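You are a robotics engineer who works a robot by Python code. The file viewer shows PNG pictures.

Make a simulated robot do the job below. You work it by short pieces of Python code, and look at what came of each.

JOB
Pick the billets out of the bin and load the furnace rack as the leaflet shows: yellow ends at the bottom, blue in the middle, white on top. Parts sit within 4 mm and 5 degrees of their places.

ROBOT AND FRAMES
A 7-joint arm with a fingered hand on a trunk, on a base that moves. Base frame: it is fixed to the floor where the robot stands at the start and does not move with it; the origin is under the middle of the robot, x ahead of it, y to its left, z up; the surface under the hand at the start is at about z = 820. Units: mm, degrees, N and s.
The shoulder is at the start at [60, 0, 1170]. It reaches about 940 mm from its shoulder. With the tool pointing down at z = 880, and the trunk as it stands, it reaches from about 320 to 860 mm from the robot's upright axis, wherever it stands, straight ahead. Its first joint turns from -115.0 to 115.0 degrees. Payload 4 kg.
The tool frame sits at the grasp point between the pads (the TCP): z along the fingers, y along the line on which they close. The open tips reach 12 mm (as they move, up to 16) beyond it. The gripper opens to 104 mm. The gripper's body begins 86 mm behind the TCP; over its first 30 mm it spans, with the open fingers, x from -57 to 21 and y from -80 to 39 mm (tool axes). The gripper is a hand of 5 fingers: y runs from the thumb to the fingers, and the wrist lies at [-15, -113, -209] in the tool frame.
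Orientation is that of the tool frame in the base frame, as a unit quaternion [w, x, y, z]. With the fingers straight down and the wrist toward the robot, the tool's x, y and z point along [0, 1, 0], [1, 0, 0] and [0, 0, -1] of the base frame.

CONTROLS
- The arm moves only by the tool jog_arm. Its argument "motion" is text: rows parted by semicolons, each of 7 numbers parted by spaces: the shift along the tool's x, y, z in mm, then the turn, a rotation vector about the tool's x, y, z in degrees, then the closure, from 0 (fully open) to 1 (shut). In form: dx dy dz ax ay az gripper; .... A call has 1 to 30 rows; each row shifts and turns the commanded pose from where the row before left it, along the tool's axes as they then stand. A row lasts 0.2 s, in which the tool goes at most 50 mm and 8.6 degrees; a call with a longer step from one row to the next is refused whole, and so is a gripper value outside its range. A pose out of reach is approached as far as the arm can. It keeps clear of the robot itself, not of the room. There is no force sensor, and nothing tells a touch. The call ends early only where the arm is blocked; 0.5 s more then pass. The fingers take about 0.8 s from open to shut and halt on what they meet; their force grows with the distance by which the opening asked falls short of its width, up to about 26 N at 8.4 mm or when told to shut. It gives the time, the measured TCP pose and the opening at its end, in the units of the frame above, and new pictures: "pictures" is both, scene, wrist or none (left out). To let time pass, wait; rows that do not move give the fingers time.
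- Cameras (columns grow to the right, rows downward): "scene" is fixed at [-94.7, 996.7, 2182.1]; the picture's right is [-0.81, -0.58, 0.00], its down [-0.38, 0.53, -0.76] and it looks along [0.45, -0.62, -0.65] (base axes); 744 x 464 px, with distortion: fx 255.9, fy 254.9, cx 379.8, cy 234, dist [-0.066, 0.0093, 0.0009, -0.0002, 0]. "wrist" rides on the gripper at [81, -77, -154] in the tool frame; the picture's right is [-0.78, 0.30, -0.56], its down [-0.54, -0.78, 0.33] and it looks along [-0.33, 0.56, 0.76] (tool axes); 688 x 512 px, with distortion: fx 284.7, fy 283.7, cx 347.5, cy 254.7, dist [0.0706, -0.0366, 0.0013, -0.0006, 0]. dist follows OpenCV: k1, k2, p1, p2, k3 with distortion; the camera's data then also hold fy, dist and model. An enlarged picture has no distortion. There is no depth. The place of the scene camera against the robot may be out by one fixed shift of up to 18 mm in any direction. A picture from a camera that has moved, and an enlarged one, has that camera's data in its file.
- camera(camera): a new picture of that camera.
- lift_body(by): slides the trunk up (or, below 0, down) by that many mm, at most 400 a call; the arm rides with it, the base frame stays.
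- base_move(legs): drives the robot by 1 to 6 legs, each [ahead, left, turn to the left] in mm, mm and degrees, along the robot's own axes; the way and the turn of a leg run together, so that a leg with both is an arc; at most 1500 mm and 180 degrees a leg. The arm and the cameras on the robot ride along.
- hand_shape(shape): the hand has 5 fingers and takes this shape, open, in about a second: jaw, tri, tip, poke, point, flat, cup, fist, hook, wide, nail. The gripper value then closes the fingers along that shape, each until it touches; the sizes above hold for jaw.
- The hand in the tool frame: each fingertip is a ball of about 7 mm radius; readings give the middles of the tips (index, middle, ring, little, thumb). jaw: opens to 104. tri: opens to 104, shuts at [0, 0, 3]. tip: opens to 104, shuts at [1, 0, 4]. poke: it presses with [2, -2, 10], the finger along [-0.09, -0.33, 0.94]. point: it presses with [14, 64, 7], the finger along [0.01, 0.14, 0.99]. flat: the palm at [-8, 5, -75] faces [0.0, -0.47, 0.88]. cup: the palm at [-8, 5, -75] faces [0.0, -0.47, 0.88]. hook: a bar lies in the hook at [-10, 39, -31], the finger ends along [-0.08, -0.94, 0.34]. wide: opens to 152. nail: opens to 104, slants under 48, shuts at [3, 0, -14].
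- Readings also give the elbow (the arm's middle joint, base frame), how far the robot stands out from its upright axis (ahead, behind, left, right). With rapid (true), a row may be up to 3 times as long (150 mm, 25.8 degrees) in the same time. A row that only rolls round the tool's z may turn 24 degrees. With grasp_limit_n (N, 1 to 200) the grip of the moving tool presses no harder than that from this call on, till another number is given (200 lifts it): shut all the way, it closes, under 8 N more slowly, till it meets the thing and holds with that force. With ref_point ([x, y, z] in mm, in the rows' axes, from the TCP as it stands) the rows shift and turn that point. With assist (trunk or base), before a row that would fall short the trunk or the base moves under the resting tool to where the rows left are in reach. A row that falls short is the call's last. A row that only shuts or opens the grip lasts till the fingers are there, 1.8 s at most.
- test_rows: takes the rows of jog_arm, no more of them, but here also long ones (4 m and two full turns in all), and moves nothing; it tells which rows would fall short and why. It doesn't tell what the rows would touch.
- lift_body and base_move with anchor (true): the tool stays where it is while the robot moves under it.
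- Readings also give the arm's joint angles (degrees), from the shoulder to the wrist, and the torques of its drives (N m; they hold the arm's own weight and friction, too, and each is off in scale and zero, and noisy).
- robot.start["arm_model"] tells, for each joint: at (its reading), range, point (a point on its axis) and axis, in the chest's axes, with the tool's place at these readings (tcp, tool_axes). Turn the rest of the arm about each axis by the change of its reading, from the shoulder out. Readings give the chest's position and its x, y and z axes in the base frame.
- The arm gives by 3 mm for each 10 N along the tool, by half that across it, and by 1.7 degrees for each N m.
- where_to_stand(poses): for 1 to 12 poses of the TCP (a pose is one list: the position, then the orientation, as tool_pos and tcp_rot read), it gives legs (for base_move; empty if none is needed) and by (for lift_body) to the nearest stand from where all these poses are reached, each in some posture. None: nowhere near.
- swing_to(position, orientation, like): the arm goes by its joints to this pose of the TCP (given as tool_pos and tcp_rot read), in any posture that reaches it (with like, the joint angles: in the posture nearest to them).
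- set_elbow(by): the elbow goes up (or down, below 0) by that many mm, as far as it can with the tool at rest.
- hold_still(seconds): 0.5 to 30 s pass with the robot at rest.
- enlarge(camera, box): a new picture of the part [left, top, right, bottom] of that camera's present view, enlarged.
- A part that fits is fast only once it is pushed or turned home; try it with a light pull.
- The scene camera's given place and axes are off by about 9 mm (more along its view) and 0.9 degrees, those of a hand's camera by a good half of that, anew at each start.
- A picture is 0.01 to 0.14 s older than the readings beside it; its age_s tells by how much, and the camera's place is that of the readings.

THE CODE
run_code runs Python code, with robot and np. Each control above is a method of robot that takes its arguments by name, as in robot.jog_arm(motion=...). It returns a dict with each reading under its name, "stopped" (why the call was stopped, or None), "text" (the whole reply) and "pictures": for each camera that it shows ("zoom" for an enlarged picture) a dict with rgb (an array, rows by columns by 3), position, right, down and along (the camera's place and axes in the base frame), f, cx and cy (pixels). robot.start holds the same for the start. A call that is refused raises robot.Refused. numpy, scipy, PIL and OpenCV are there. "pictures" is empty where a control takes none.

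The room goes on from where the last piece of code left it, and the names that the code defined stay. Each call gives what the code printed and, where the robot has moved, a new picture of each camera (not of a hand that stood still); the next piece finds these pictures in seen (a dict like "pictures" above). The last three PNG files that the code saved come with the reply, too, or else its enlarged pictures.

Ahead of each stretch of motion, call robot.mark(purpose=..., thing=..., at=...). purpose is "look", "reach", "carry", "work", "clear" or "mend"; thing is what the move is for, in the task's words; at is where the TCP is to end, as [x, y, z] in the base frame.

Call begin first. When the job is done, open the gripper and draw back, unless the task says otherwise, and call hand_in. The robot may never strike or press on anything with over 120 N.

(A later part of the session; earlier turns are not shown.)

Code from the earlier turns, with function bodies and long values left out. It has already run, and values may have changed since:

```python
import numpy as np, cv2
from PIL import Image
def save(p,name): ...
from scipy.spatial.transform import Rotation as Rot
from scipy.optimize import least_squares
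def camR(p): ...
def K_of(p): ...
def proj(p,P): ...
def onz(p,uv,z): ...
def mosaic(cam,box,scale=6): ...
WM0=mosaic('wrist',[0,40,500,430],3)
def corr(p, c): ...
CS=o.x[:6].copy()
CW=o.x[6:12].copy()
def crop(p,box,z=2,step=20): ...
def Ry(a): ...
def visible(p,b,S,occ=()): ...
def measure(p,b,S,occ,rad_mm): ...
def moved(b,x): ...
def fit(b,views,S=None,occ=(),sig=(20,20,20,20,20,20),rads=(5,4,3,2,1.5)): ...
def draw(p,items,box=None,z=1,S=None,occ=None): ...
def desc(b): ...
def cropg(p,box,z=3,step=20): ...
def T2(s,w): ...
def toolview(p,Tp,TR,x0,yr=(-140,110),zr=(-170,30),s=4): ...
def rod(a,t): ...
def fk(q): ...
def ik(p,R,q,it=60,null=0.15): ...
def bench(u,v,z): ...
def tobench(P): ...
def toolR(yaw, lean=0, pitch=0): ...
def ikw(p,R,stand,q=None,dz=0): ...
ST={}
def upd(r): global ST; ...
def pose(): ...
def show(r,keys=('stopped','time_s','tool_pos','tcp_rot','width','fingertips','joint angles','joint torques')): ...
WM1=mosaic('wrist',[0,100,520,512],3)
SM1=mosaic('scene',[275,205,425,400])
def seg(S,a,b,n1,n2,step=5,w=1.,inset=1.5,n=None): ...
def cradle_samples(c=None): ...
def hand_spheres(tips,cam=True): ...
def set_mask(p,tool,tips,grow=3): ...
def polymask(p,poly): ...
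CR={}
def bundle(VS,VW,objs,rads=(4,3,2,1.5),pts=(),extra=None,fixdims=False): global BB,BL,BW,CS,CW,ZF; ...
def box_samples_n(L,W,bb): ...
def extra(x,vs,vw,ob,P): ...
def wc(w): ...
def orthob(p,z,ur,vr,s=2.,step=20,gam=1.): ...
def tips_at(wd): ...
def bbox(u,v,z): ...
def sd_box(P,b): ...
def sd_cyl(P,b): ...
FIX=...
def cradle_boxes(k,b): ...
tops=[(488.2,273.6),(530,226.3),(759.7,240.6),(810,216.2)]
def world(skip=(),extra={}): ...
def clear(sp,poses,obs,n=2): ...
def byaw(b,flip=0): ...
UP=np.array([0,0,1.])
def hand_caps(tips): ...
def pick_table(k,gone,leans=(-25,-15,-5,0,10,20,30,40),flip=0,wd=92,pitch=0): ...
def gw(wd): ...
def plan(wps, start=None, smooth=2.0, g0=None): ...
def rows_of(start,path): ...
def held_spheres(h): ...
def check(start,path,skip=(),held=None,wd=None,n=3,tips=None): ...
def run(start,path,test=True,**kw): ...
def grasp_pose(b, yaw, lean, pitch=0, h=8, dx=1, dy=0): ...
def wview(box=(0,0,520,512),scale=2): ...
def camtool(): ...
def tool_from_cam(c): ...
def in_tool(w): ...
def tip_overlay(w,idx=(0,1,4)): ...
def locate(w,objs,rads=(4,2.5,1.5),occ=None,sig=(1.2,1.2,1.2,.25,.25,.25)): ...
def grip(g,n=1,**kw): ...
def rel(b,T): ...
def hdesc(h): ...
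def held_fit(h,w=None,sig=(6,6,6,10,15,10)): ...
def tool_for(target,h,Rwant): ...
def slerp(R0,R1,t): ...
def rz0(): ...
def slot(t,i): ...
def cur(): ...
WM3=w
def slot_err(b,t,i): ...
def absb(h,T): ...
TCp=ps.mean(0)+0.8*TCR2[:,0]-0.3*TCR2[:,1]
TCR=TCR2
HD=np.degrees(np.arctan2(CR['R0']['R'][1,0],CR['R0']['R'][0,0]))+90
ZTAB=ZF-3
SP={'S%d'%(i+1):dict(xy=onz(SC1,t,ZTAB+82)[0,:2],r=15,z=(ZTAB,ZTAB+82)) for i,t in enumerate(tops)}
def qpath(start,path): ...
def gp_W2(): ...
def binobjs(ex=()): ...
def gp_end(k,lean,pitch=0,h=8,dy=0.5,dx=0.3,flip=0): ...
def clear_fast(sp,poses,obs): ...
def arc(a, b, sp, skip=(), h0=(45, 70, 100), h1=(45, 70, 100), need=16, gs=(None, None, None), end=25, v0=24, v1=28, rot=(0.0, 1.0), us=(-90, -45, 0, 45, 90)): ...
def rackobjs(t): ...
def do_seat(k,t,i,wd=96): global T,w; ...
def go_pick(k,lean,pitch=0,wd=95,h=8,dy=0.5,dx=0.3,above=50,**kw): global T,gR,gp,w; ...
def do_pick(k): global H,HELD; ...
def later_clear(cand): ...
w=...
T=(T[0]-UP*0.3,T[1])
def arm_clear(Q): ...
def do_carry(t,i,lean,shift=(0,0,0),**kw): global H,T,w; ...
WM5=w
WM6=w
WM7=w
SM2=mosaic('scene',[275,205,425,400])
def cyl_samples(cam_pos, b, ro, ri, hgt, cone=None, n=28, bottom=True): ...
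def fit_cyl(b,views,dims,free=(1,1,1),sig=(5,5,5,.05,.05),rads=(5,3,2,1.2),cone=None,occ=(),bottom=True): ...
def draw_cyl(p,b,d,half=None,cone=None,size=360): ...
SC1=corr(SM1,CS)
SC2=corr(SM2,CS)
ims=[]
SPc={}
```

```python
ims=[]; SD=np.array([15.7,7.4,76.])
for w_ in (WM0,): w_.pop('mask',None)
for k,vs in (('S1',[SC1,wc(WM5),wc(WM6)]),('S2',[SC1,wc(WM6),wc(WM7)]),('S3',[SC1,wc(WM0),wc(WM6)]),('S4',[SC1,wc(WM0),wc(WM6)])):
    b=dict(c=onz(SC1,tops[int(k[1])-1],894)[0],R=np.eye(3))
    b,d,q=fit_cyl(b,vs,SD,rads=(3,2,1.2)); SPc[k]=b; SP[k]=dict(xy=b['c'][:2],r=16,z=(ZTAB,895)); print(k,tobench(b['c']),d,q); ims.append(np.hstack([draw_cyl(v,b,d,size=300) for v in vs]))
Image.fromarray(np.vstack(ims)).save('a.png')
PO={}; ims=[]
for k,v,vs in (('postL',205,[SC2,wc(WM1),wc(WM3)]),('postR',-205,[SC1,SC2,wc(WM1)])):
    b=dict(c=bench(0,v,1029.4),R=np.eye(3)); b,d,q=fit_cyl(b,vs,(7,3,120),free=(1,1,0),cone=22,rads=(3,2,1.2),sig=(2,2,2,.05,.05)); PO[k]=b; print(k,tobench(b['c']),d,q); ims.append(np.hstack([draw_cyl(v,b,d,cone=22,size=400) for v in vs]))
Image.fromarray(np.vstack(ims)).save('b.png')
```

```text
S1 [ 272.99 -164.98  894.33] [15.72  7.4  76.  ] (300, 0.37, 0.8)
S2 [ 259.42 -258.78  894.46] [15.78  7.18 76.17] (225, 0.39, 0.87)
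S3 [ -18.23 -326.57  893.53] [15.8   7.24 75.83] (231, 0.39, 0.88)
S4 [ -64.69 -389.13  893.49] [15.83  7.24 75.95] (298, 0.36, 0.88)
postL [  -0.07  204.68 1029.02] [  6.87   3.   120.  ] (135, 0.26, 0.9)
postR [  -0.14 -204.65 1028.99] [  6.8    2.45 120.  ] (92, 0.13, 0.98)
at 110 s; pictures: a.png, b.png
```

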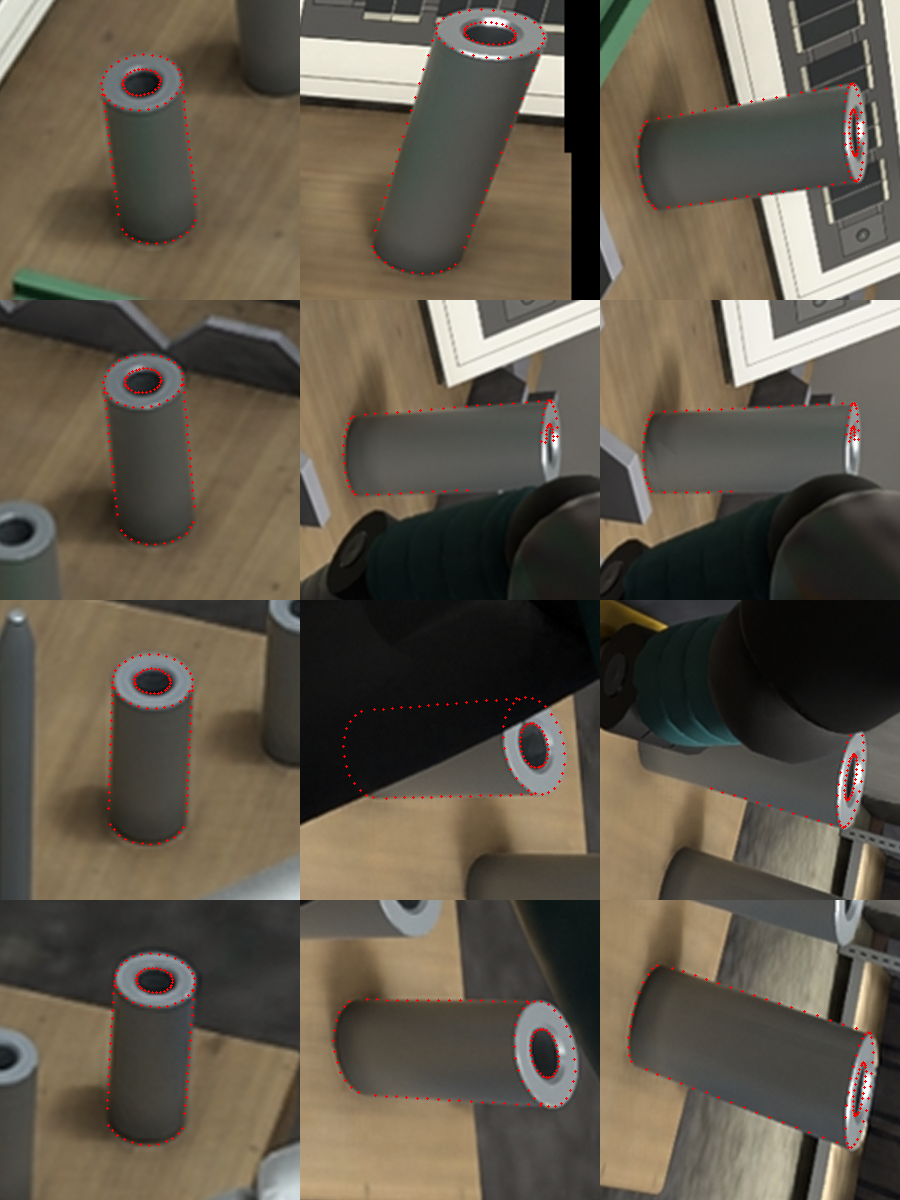

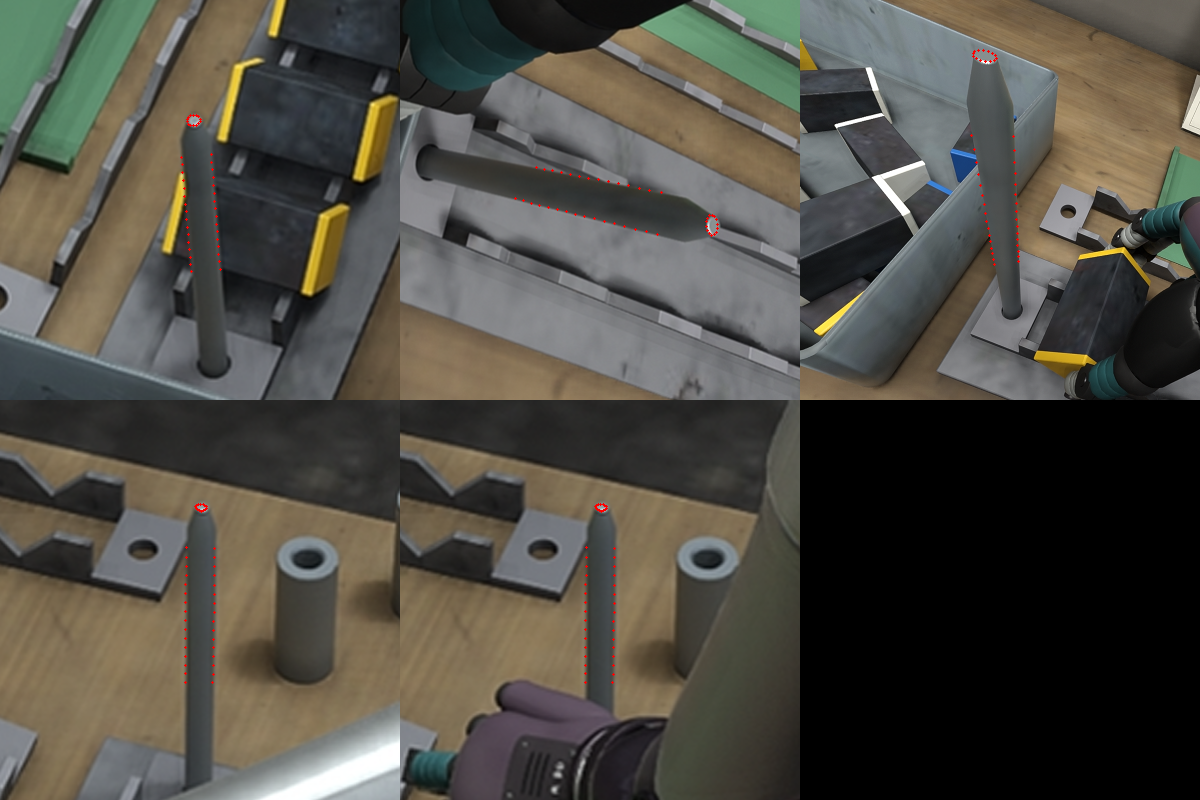

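```python
SD=np.array([15.8,7.3,76.])
for k in PO: FIX[k]=dict(xy=PO[k]['c'][:2],r=7,z=(820,1029.5))
def sp_pose(top,yaw,lean=-33,depth=18):
    R=toolR(yaw,lean); return top-UP*depth-R@np.array([0,-0.8,3.3]),R
stand=(54,209,16.7)
sp=hand_spheres(tips_at(50))
for name,top,skip,hs in (('S3',SPc['S3']['c'],('S3',),(0,20,50)),('S4',SPc['S4']['c'],('S3','S4'),(0,20,50)),('postR',np.r_[PO['postR']['c'][:2],rz0()+84],('S3',),(0,20,50,80,110)),('postL',np.r_[PO['postL']['c'][:2],rz0()+84],(),(0,20,50,80,110))):
    for dy in (20,0,-20,-40,-60,-80):
        p,R=sp_pose(top,HD+dy); q,e=ikw(p,R,stand)
        print(name,dy,[c[:2] for c in clear(sp,[(p+UP*h,R) for h in hs],world(skip=skip),2)],q.round(0),round(e))
print(ST['joint angles'])
```

```text
S3 20 [(16.2, 'S4'), (44.2, 'table')] [ 51. 121.  31.   2.  17. 115. -59.] 382
S3 0 [(17.1, 'S4'), (44.2, 'table')] [ 57. 115.  33.   2.  18. 115. -49.] 308
S3 -20 [(0.7, 'S4'), (44.2, 'table')] [ 75.  88.  27.  28.  23.  66. -52.] 0
S3 -40 [(-6.4, 'S4'), (44.2, 'table')] [ 81.  77.  29.  55.  30.  38. -48.] 0
S3 -60 [(-13.7, 'S4'), (44.2, 'table')] [ 88.  75.  41.  71.   9.  11. -23.] 0
S3 -80 [(-1.7, 'S4'), (39.9, 'postR')] [ 74.  65.  20.  82. -14.  -9.  34.] 0
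S4 20 [(44.1, 'table'), (95.3, 'C2e-1')] [ 53. 125.  31.   2.  17. 115. -59.] 457
S4 0 [(44.1, 'table'), (98.5, 'C2e-1')] [ 58. 121.  33.   2.  19. 115. -47.] 404
S4 -20 [(44.1, 'table'), (105.3, 'C2e-1')] [ 68. 109.  32.   2.  18.  97. -45.] 215
S4 -40 [(44.1, 'table'), (109.9, 'C2e-1')] [ 81.  84.  24.  37.  29.  51. -47.] 0
S4 -60 [(44.1, 'table'), (116.9, 'C2e-1')] [ 88.  77.  32.  59.  26.  23. -37.] 0
S4 -80 [(44.1, 'table'), (113.4, 'postR')] [87. 72. 32. 72. -6. -0. 11.] 0
postR 20 [(15.1, 'postR'), (27.1, 'Y2')] [ 64.  88.  28.  25.  15.  89. -69.] 0
postR 0 [(15.1, 'postR'), (33.9, 'R0t15')] [ 71.  76.  24.  51.  26.  65. -65.] 0
postR -20 [(15.1, 'postR'), (29.7, 'Y2')] [ 77.  69.  26.  70.  35.  43. -63.] 0
postR -40 [(15.1, 'postR'), (22.8, 'Y2')] [ 89.  70.  43.  85.  20.  16. -44.] 0
postR -60 [(15.1, 'postR'), (17.6, 'Y2')] [ 84.  63.  37.  96. -21.  -8.  18.] 0
postR -80 [(14.8, 'Y2'), (15.1, 'postR')] [ 52.  53.   2. 103.  -9. -23.  50.] 0
postL 20 [(6.0, 'Y1'), (15.1, 'postL')] [ 63.  65.  47. 109.  20.  20. -65.] 0
postL 0 [(0.9, 'Y1'), (15.1, 'postL')] [ 69.  67.  51. 120. -16.  -4. -20.] 0
postL -20 [(2.0, 'Y1'), (15.1, 'postL')] [ 39.  49.  21. 129. -28. -36.  31.] 0
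postL -40 [(1.4, 'Y1'), (15.1, 'postL')] [ -4.  47. -11. 134.  -7. -49.  58.] 0
postL -60 [(2.5, 'Y1'), (15.1, 'postL')] [-34.  51. -28. 134.  19. -39.  76.] 0
postL -80 [(7.3, 'Y1'), (14.5, 'wR')] [-60.  61. -45. 129.  44. -13.  85.] 0
[39.8, 51.8, 2.3, 110.2, 2.6, -32.3, -55.0]
at 110 s; pictures: none, as the robot has not moved
```

```python
def arc(a,b,sp,skip=(),h0=(45,70,100),h1=(45,70,100),need=16,gs=(None,None,None),end=25,v0=24,v1=28,rot=(0.0,1.0),us=(-90,-45,0,45,90),zmax=1100,vias=None,v=45):
    obs=world(skip=skip); (p,R),(q,S)=a,b; cands=[]
    for ha in h0:
        for hb in h1:
            if hb<end: continue
            P0=p+UP*ha;P3=q+UP*hb; a0,b0=tobench(P0),tobench(P3)
            if vias is not None:
                cands+=[[P0]+list(x)+[P3] for x in vias]; continue
            cands.append([P0,P3])
            for pv in (205,-205):
              if (a0[1]-pv)*(b0[1]-pv)<0:
                t=(pv-a0[1])/(b0[1]-a0[1]); m=a0+(b0-a0)*t; sg=np.sign(b0[1]-a0[1]); d0=min(60,abs(a0[1]-pv)*0.8); d1=min(60,abs(b0[1]-pv)*0.8)
                for du in us:
                    for z in np.arange(zmax,m[2]-1,-25): cands.append([P0,bench(m[0]+du,pv-sg*d0,z),bench(m[0]+du*0.9,pv+sg*d1,z),P3])
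    def cost(c):
        d=np.diff([p]+c+[q],axis=0); L=np.linalg.norm(d,axis=1); u=d/np.maximum(L,1e-6)[:,None]
        return L.sum()+12*(np.arccos(np.clip((u[1:]*u[:-1]).sum(1),-1,1))**2).sum()
    cands.sort(key=cost); top=(-99,None)
    for c in cands:
        L=np.r_[0,np.cumsum(np.linalg.norm(np.diff(c,axis=0),axis=1))]; f=np.clip((L/L[-1]-rot[0])/(rot[1]-rot[0]),0,1)
        wps=[(c[0],R,gs[0],v0)]+[(c[j],slerp(R,S,f[j]),gs[1] if j<len(c)-1 else gs[2],v) for j in range(1,len(c))]+[(q+UP*end,S,None,v1)]
        s,path=plan(wps,start=a); poses=[]; prev=s
        for x,X,g in path:
            for y,Y in (((prev[0]+x)/2,slerp(prev[1],X,.5)),(x,X)):
                if np.linalg.norm((y-p)[:2])>5 and np.linalg.norm((y-q)[:2])>5: poses.append((y,Y))
            prev=(x,X)
        d=clear_fast(sp,poses,obs)
        if d[0]>top[0]: top=(d[0],s,path,c,d)
        if d[0]>=need: break
    _,s,path,c,d=top; print('arc',[tobench(x).round(0).tolist() for x in c],'clear %.0f %s'%d,'rows',len(path)); return s,path
def reach_ok(s,path):
    tr=robot.test_rows(motion='; '.join(rows_of(s,path)[:30]))['text']
    if 'every row is in reach' not in tr: print(tr); return False
    return True
gp,gR=sp_pose(SPc['S4']['c'],HD-55)
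s,path=arc(T,(gp,gR),hand_spheres(tips_at(95)),gs=(None,gw(70),gw(54)),end=50,h0=(60,90,120,160),h1=(70,100,140),v0=30,v1=32,need=20)
print(check(s,path,wd=95,n=4)); print(qpath(s,path)[::3]); print(reach_ok(s,path+[(gp,gR,path[-1][2])]))
print(clear(hand_spheres(tips_at(54)),[(gp+UP*z,gR) for z in (0,10,20,35)],world(),3))
```

```text
arc [[-2.0, -137.0, 936.0], [-109.0, -151.0, 975.0], [-100.0, -265.0, 975.0], [-66.0, -391.0, 948.0]] clear 24 Y2 rows 16
[(3.3, 'Y2', 0, [8.0, 53.0, -6.0]), (22.0, 'R0t14', 0, [8.0, 55.0, 3.0]), (22.5, 'Y3', 0, [9.0, 45.0, -37.0]), (26.9, 'postR', 4, [-44.0, 28.0, -38.0])]
[[ 39  51   2 111   3 -32 -55   0]
 [ 47  39   6 116  -2 -24 -48   0]
 [ 82  35  29 119 -25 -14 -22   0]
 [102  54  49  99 -31   7 -13   0]
 [100  71  54  73 -21  24 -13   0]
 [ 96  80  54  58 -15  30 -13   0]]
True
[(9.7, 'S4', np.int64(0), [-0.0, -34.0, -24.0]), (44.1, 'table', np.int64(0), [-10.0, 36.0, 4.0]), (52.4, 'S3', np.int64(0), [-0.0, -34.0, 2.0])]
at 110 s; pictures: scene, wrist
```

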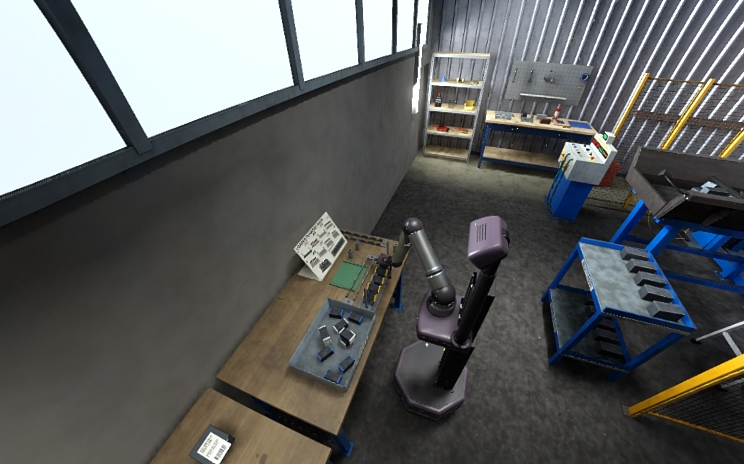

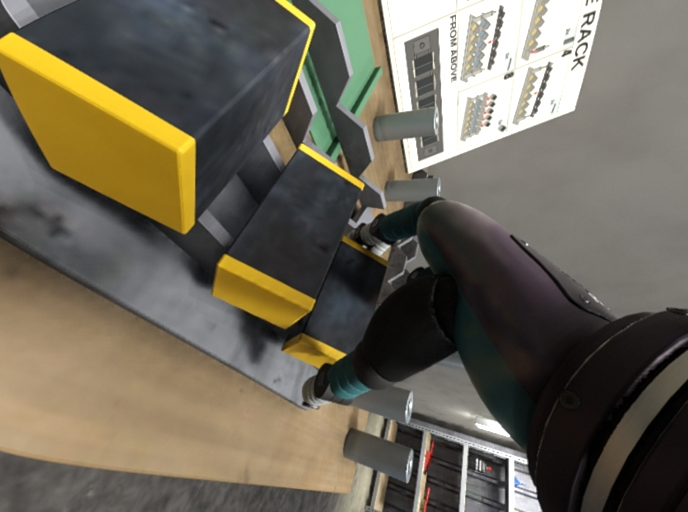

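```python
robot.mark(purpose='reach',thing='spacer',at=gp.tolist())
r=run(s,path,test=False)
w=wview((0,0,600,512)); 
def cam_now(w):
    # camera placed by the blended tool pose
    p,R=cur(); q=dict(w); c=wc(w); pc,Rc=tool_from_cam(c); p=(p+pc)/2; R=slerp(R,Rc,.5)
    q['position']=p+R@TCp; q['right'],q['down'],q['along']=(R@TCR).T; return q,(p,R)
v,T=cam_now(w)
b,d,q=fit_cyl(SPc['S4'],[v],SD,free=(0,0,0),sig=(4,4,1,.05,.05)); print(b['c']-SPc['S4']['c'],q)
b3,d,q=fit_cyl(SPc['S3'],[v],SD,free=(0,0,0),sig=(4,4,1,.05,.05)); print(b3['c']-SPc['S3']['c'],q)
Image.fromarray(np.hstack([draw_cyl(v,b,SD,size=500),draw_cyl(v,b3,SD,size=500)])).save('a.png')
```

```text
t=114.2 rows=16 stopped=None pos=[ 621.1 -253.2  928.2] err=[ 1.2 -2.1 -0.1] [0.2 0.  0.1] deg width=55.4 q=[95, 79, 53, 57, -13, 31, -14]
[1.94 2.02 0.01] (7, 0.51, 1.0)
[ 0.04  1.16 -1.11] (92, 0.45, 0.73)
at 114 s; pictures: scene, wrist, a.png
```

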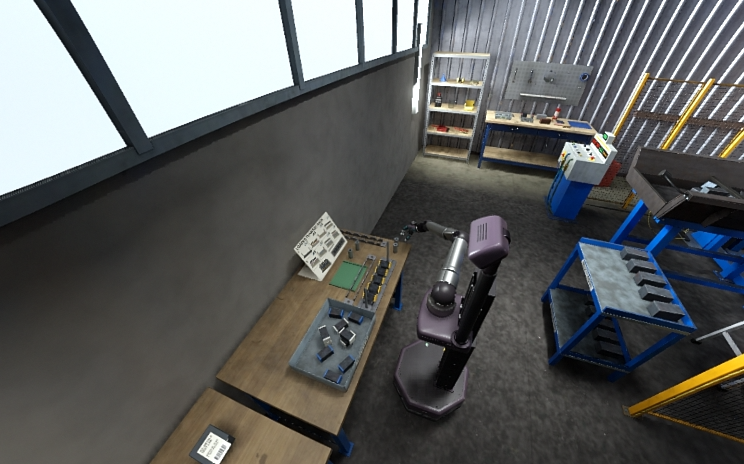

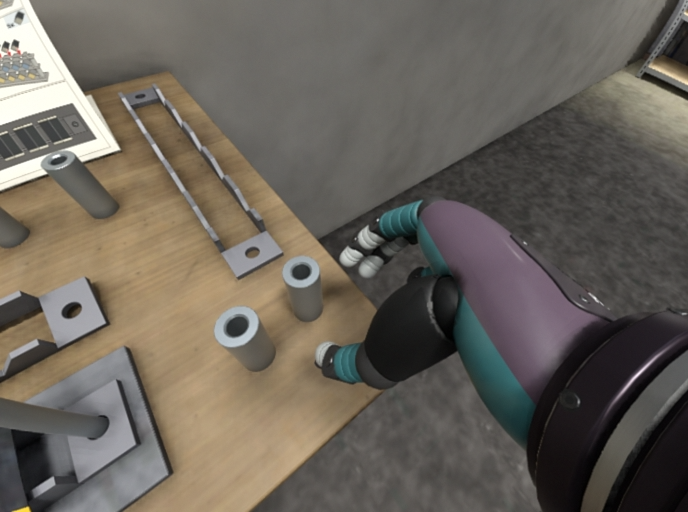

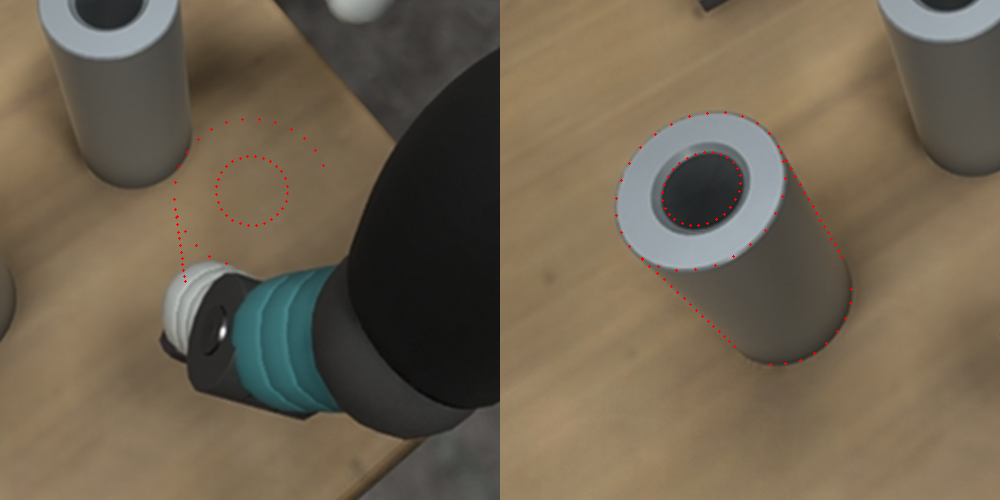

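```python
SM3=mosaic('scene',[365,215,430,275]); S3c=corr(SM3,CS)
def ims_at(p,P,half=70,z=4):
    u=proj(p,P)[0]; return crop(p,[u[0]-half,u[1]-half,u[0]+half,u[1]+half],z)
Pm=(SPc['S3']['c']+SPc['S4']['c'])/2
Image.fromarray(np.hstack([ims_at(SC1,Pm)[:550,:550],ims_at(S3c,Pm)[:550,:550]])).save('a.png')
print(proj(v,SPc['S4']['c']),proj(v,SPc['S3']['c'])); save(v,'b.png')
print(tobench(onz(seen['wrist'],[(302,272),(237,326)],894)))
```

```text
[[745.72 693.76]] [[539.52 693.97]]
[[  -4.29 -391.5   894.  ]
 [ -15.6  -328.73  894.  ]]
at 114 s; pictures: a.png, b.png
```

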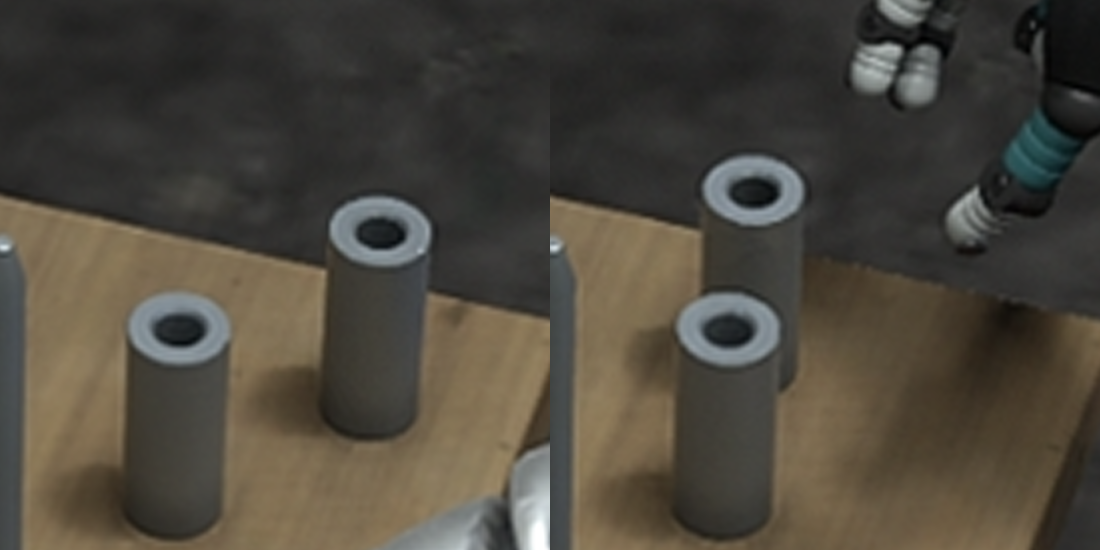

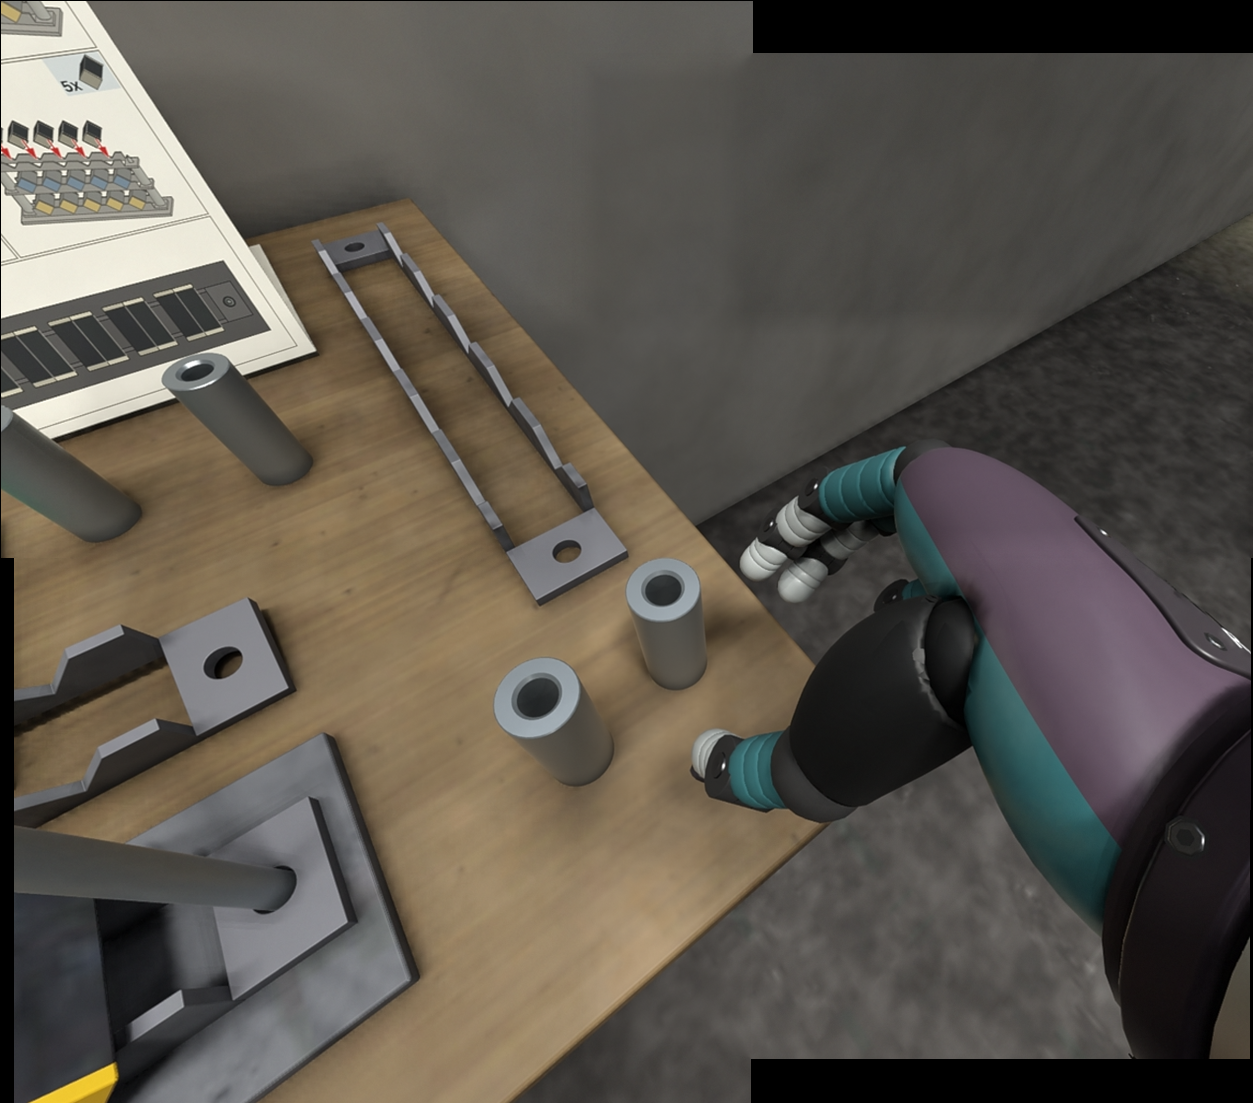

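```python
b=dict(c=onz(v,[(663,589)],893.5)[0],R=np.eye(3))
b,d,q=fit_cyl(b,[v],SD,free=(0,0,0),sig=(4,4,.5,.05,.05)); print(tobench(b['c']),q)
b2,d,q=fit_cyl(b,[v,S3c],SD,free=(0,0,0),sig=(4,4,2,.5,.5),rads=(3,2,1.2)); print(tobench(b2['c']),b2['R'][:,2],q)
SPc['S4']=b; SP['S4']['xy']=b['c'][:2]
for k in ('S1','S2'):
    bb,d,q=fit_cyl(SPc[k],[v],SD,free=(0,0,0),sig=(4,4,.5,.05,.05)); print(k,bb['c']-SPc[k]['c'],q)
Image.fromarray(draw(v,CR)).save('a.png')
for dy in (-35,-45,-55,-65):
    p,R=sp_pose(b['c'],HD+dy); q,e=ikw(p,R,stand); print(dy,clear(hand_spheres(tips_at(54)),[(p+UP*z,R) for z in (0,10,20,35)],world(skip=('S4',)),2),q.round(0),round(e))
```

```text
[  -6.29 -388.73  893.49] (98, 0.53, 0.73)
[  -7.41 -388.17  895.26] [-0.  0.  1.] (189, 0.44, 0.8)
S1 [-0.73 -0.48 -0.34] (42, 0.28, 0.95)
S2 [-0.66 -0.31 -0.59] (100, 0.39, 0.8)
-35 [(23.5, 'S3', np.int64(0), [-0.0, -34.0, 2.0]), (44.1, 'table', np.int64(0), [-10.0, 36.0, 4.0])] [ 72.  95.  31.  11.  18.  63. -39.] 0
-45 [(17.9, 'S3', np.int64(0), [-0.0, -34.0, 2.0]), (44.1, 'table', np.int64(0), [-10.0, 36.0, 4.0])] [ 77.  85.  28.  35.  24.  44. -38.] 0
-55 [(12.5, 'S3', np.int64(0), [-0.0, -36.0, -2.0]), (44.1, 'table', np.int64(0), [-10.0, 36.0, 4.0])] [ 79.  81.  30.  47.  23.  30. -33.] 0
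-65 [(8.0, 'S3', np.int64(0), [-0.0, -36.0, -2.0]), (44.1, 'table', np.int64(0), [-10.0, 36.0, 4.0])] [ 81.  78.  33.  56.  15.  16. -20.] 0
at 114 s; pictures: a.png
```

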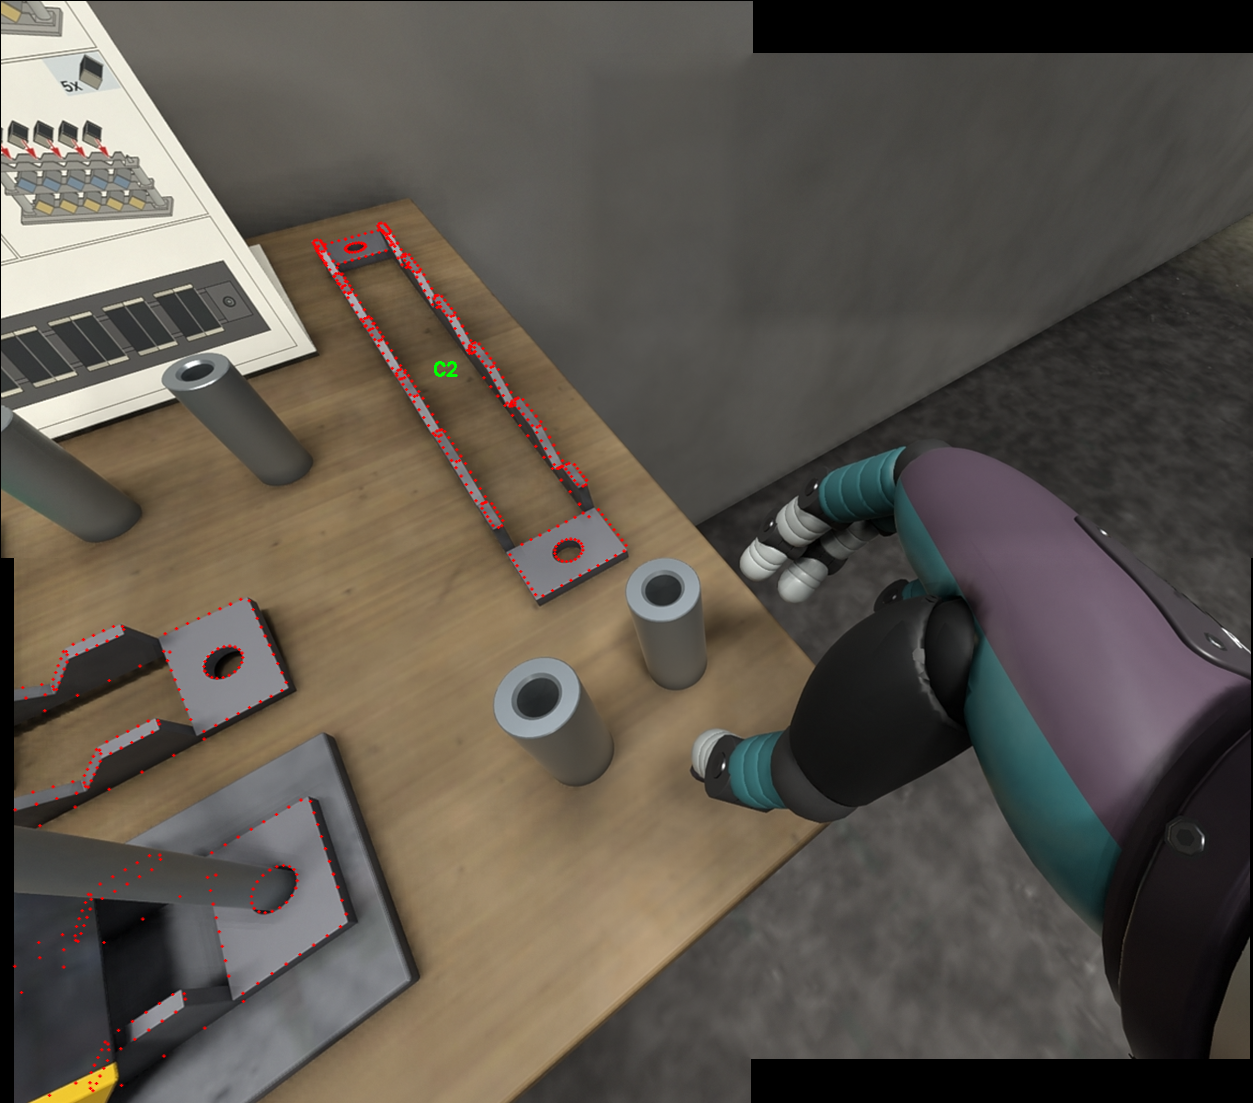

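```python
gp,gR=sp_pose(b['c'],HD-55)
robot.mark(purpose='reach',thing='spacer',at=gp.tolist())
s,path=plan([(gp+UP*44,gR,None,28)],start=T); print(check(s,path,wd=55)); r=run(s,path)
def sp_look(k):
    global T,gp,gR
    w=mosaic('wrist',[200,170,420,420],3); w['tool']=pose(); set_mask(w,w['tool'],ST['fingertips'],grow=0); v,T=cam_now(w)
    b,d,q=fit_cyl(SPc[k],[v],SD,free=(0,0,0),sig=(4,4,.7,.05,.05)); print(k,'moved',b['c']-SPc[k]['c'],q); Image.fromarray(draw_cyl(v,b,SD,size=500)).save('a.png')
    return b,q
b,q=sp_look('S4')
def sp_held(h,rads=(4,3,2,1.2),scene=True):
    w=mosaic('wrist',[250,215,410,400],4); w['tool']=pose(); set_mask(w,(w['position']-camR(w)@TCR.T@TCp,camR(w)@TCR.T),np.array(ST['fingertips']),grow=-1)
    q=in_tool(w); h2,d,ql=fit_cyl(h,[q],SD,free=(0,0,0),sig=(3,3,3,3,3),rads=rads)
    print('held top',h2['c'],'axis',h2['R'][:,2],ql); return h2,q
if q[0]>50 and np.linalg.norm(b['c']-SPc['S4']['c'])<4:
    SPc['S4']=b; gp,gR=sp_pose(b['c'],HD-55)
    s,path=plan([(gp+UP*15,gR,None,22),(gp,gR,None,14)],start=T); r=run(s,path)
    r=grip(1.0,3,grasp_limit_n=16)
    H0=rel(SPc['S4'],(gp,gR)); print(H0['c'],H0['R'][:,2]); H,q=sp_held(H0); Image.fromarray(draw_cyl(q,H,SD,size=700)).save('b.png')
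```

```text
[(20.7, 'S4', 3, [-10.0, 36.0, 4.0]), (25.2, 'S3', 4, [-0.0, -35.0, 2.0]), (88.1, 'table', 4, [-10.0, 36.0, 4.0])]
t=115.6 rows=5 stopped=None pos=[ 677.1 -236.8  924.2] err=[ 1.3 -2.8  1.9] [0.1 0.1 0.2] deg width=55.4 q=[87, 81, 50, 50, -13, 31, -11]
S4 moved [-0.03 -1.11 -0.06] (19, 0.73, 0.63)
at 116 s; pictures: scene, wrist, a.png
```

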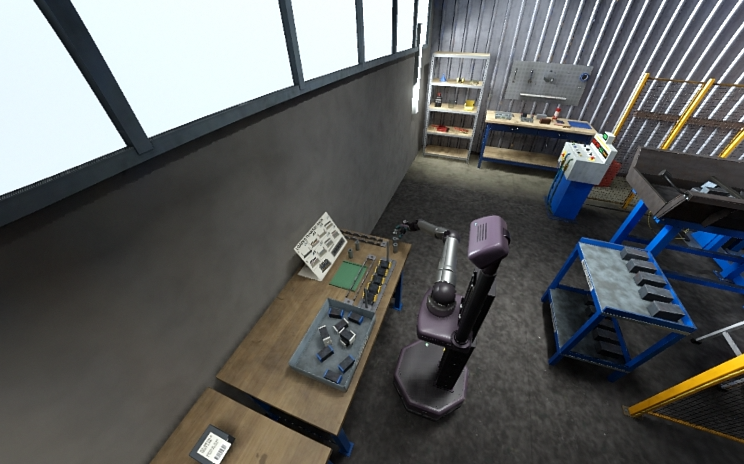

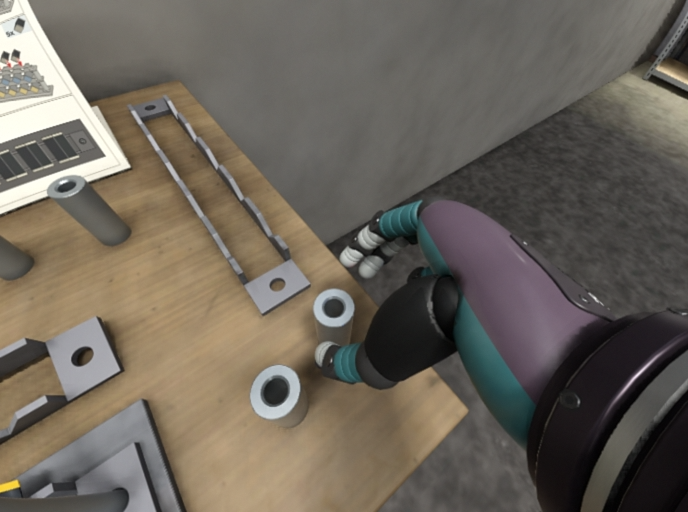

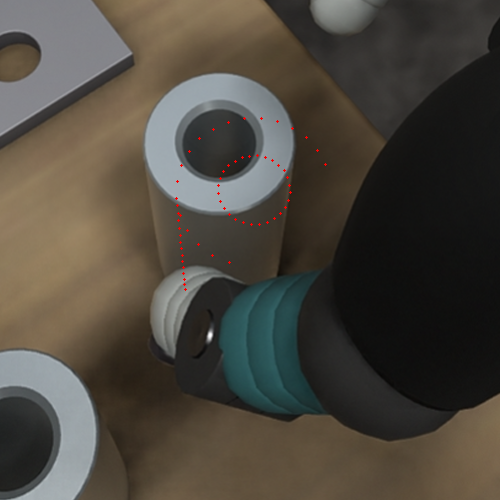

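```python
def find_top(v,uv,z=893.5):
    b=dict(c=onz(v,[uv],z)[0],R=np.eye(3)); return fit_cyl(b,[v],SD,free=(0,0,0),sig=(4,4,.5,.05,.05))
uv0=proj(corr(seen['wrist'],CW),onz(corr(seen['wrist'],CW),[(333.5,307)],893.5))
c0=onz(corr(seen['wrist'],CW),[(333.5,307)],893.5)[0]; SPc['S4']=dict(c=c0,R=np.eye(3))
b,q=sp_look('S4'); print(tobench(b['c'])); SPc['S4']=b
upd(robot.hold_still(seconds=1.0))
b,q=sp_look('S4'); print(tobench(b['c']))
```

```text
S4 moved [-0.24 -0.08  0.26] (81, 0.41, 0.73)
[   6.16 -390.09  893.76]
S4 moved [-0.13  0.05  0.12] (81, 0.36, 0.77)
[   6.06 -390.    893.88]
at 117 s; pictures: scene, wrist, a.png
```

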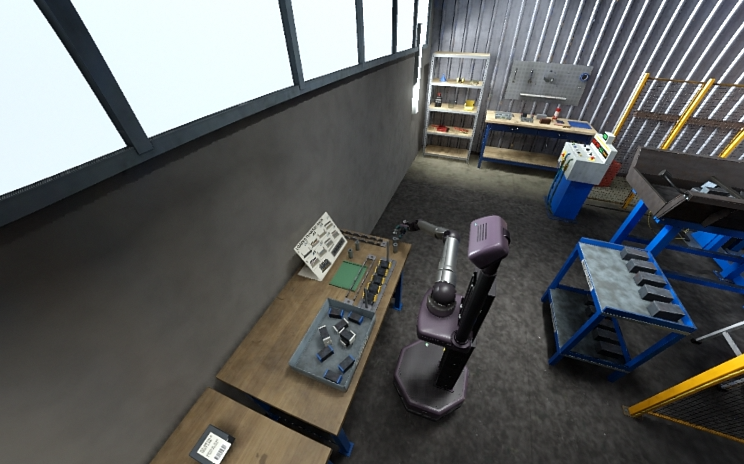

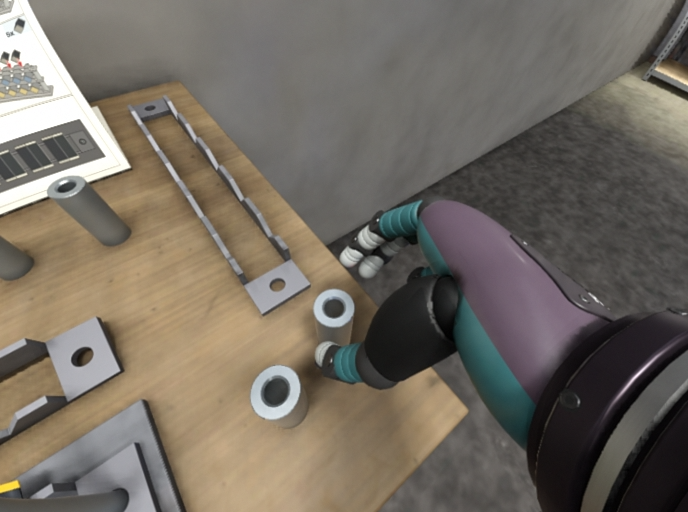

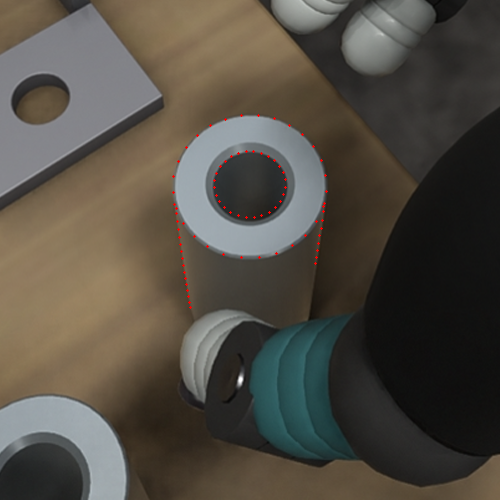

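```python
SPc['S4']=b; SP['S4']['xy']=b['c'][:2]; gp,gR=sp_pose(b['c'],HD-55)
robot.mark(purpose='reach',thing='spacer',at=gp.tolist())
s,path=plan([(gp+UP*34,gR,None,14),(gp+UP*14,gR,None,20),(gp,gR,None,14)],start=T); print(check(s,path,wd=55)); r=run(s,path)
H0=rel(SPc['S4'],(gp,gR)); print(H0['c'],H0['R'][:,2]); H,q=sp_held(H0)
if np.linalg.norm(H['c']-H0['c'])<4:
    r=grip(1.0,3,grasp_limit_n=18)
    H,q=sp_held(H)
Image.fromarray(draw_cyl(q,H,SD,size=700)).save('b.png')
```

```text
[(10.0, 'S4', 5, [-0.0, -34.0, -24.0]), (11.9, 'S3', 3, [-0.0, -36.0, -2.0]), (44.5, 'table', 5, [-10.0, 36.0, 4.0])]
t=118.2 rows=6 stopped=None pos=[ 688.9 -233.5  879.7] err=[ 0.9 -1.9  1.1] [0.1 0.3 0.2] deg width=55.4 q=[84, 87, 51, 45, -12, 30, -14]
[  9.8  -0.8 -11.8] [ 0.54  0.   -0.84]
held top [  9.37  -0.53 -10.42] axis [ 0.55  0.02 -0.84] (75, 0.44, 0.75)
grip t=120.2 21.2 [[9.0, 14.4, 4.8], [-8.8, 16.0, 4.2], [-25.3, -7.1, -59.4], [-35.9, -7.4, -65.4], [0.3, -24.8, 3.0]] [689.0, -232.9, 881.1] None
held top [ 7.56 -1.4  -9.56] axis [ 0.54  0.02 -0.84] (51, 0.51, 0.65)
at 120 s; pictures: scene, wrist, b.png
```

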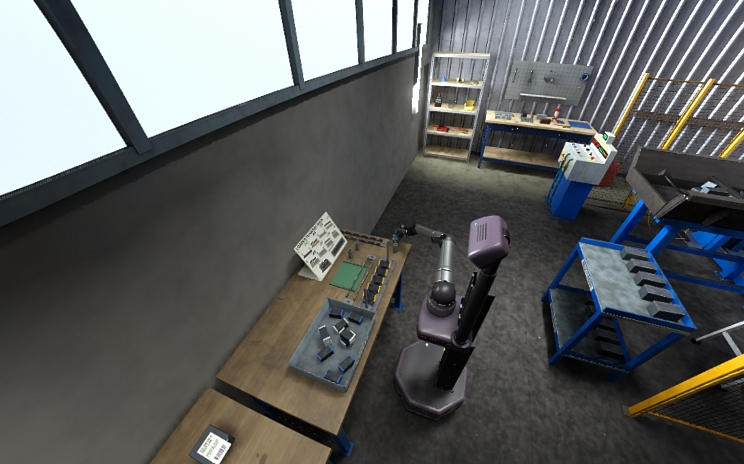

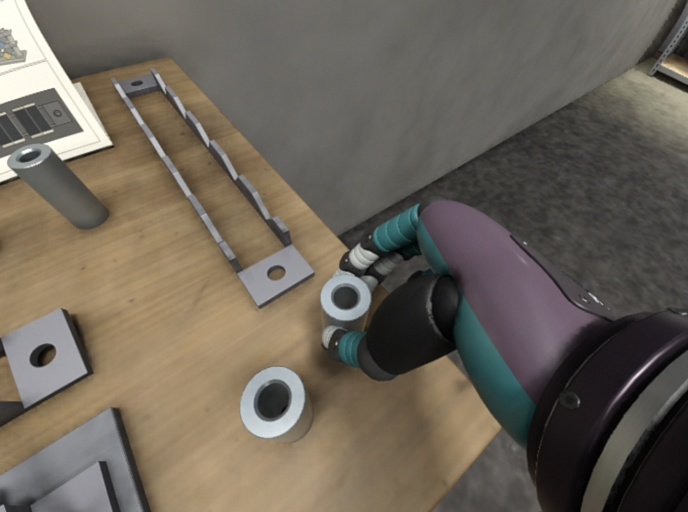

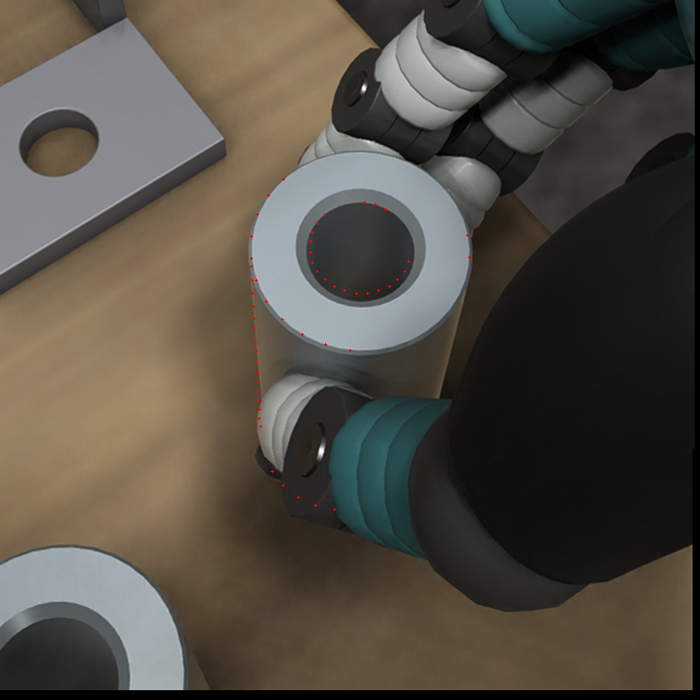

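```python
_old_cyl=cyl_samples
def cyl_samples(cam_pos,b,ro,ri,hgt,cone=None,n=36,bottom=True):
    S=_old_cyl(cam_pos,b,ro,ri,hgt,cone,n,bottom)
    if cone is None:
        m=(S[:,2]==0)&(np.hypot(S[:,0],S[:,1])<12); S[m,:2]*=(ri+2.1)/ri
        m2=(S[:,2]==0)&~m; S[m2,2]=-0.3
    return S
def thumb_mask(q):
    # thumb outline for the narrow grip, from the hand camera's raw picture
    raw=np.array([(319,328),(330,322),(345,328),(363,330),(372,308),(390,288),(408,276),(412,268),(420,262),(414,230),(420,205),(440,195),(680,300),(680,500),(460,400),(400,378),(375,384),(357,372),(335,368),(320,352)],float)
    base=robot.start['pictures']['wrist']; n=cv2.undistortPoints(raw.reshape(-1,1,2),K_of(base),np.array(base['dist'],float)).reshape(-1,2)
    q.pop('mask',None); polymask(q,n*q['f']+[q['cx'],q['cy']])
def sp_held(h,rads=(3,2,1.2,0.8),dims=None,free=(0,0,0)):
    w=mosaic('wrist',[285,250,400,385],6); q=in_tool(w); thumb_mask(q)
    h2,d,ql=fit_cyl(h,[q],SD if dims is None else dims,free=free,sig=(3,3,3,4,4),rads=rads,bottom=False)
    print('held top',h2['c'],'axis',h2['R'][:,2].round(3).tolist(),d,ql); return h2,q
H,q=sp_held(H0,free=(0,1,0)); print('upright would be',(pose()[1].T@UP).round(3).tolist())
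Image.fromarray(draw_cyl(q,H,SD,size=700)).save('b.png')
def sp_spheres(h): return np.array([[*(h['c']-h['R'][:,2]*z),16.5] for z in (12,25,38,51,62)])
def sp_tool(top,h,Rwant):
    a=Rwant@h['R'][:,2]; ax=np.cross(a,UP); R=Rot.from_rotvec(ax/np.linalg.norm(ax)*np.arcsin(np.linalg.norm(ax))).as_matrix()@Rwant
    return top-R@h['c'],R
SPh=SP.pop('S4')
pp,pR=sp_tool(PO['postR']['c']+UP*(76+12),H,toolR(HD-45,-33))
s,path=arc(cur(),(pp,pR),np.vstack([hand_spheres(tips_at(32)),sp_spheres(H)]),h0=(95,120,150),h1=(12,),end=0,v0=30,v1=14,vias=[[pp+UP*10+(cur()[0]-pp)*[.45,.45,0]]],need=14)
print(check(s,path,held=sp_spheres(H),wd=32,n=4),reach_ok(s,path))
```

```text
held top [  8.19  -1.74 -10.71] axis [0.548, 0.031, -0.836] [15.8  7.3 76. ] (88, 0.3, 1.0)
upright would be [0.544, -0.005, -0.839]
arc [[5.0, -392.0, 975.0], [3.0, -290.0, 1114.0], [1.0, -207.0, 1116.0]] clear 15 postR rows 12
[(-0.3, 'table', 0, [-26.0, -4.0, 41.0]), (9.0, 'postR', 11, [-26.0, -4.0, 41.0]), (22.4, 'S3', 0, [-0.0, -26.0, -7.0]), (48.4, 'C2e-1', 0, [-26.0, -4.0, 41.0])] True
at 120 s; pictures: scene, wrist, b.png
```

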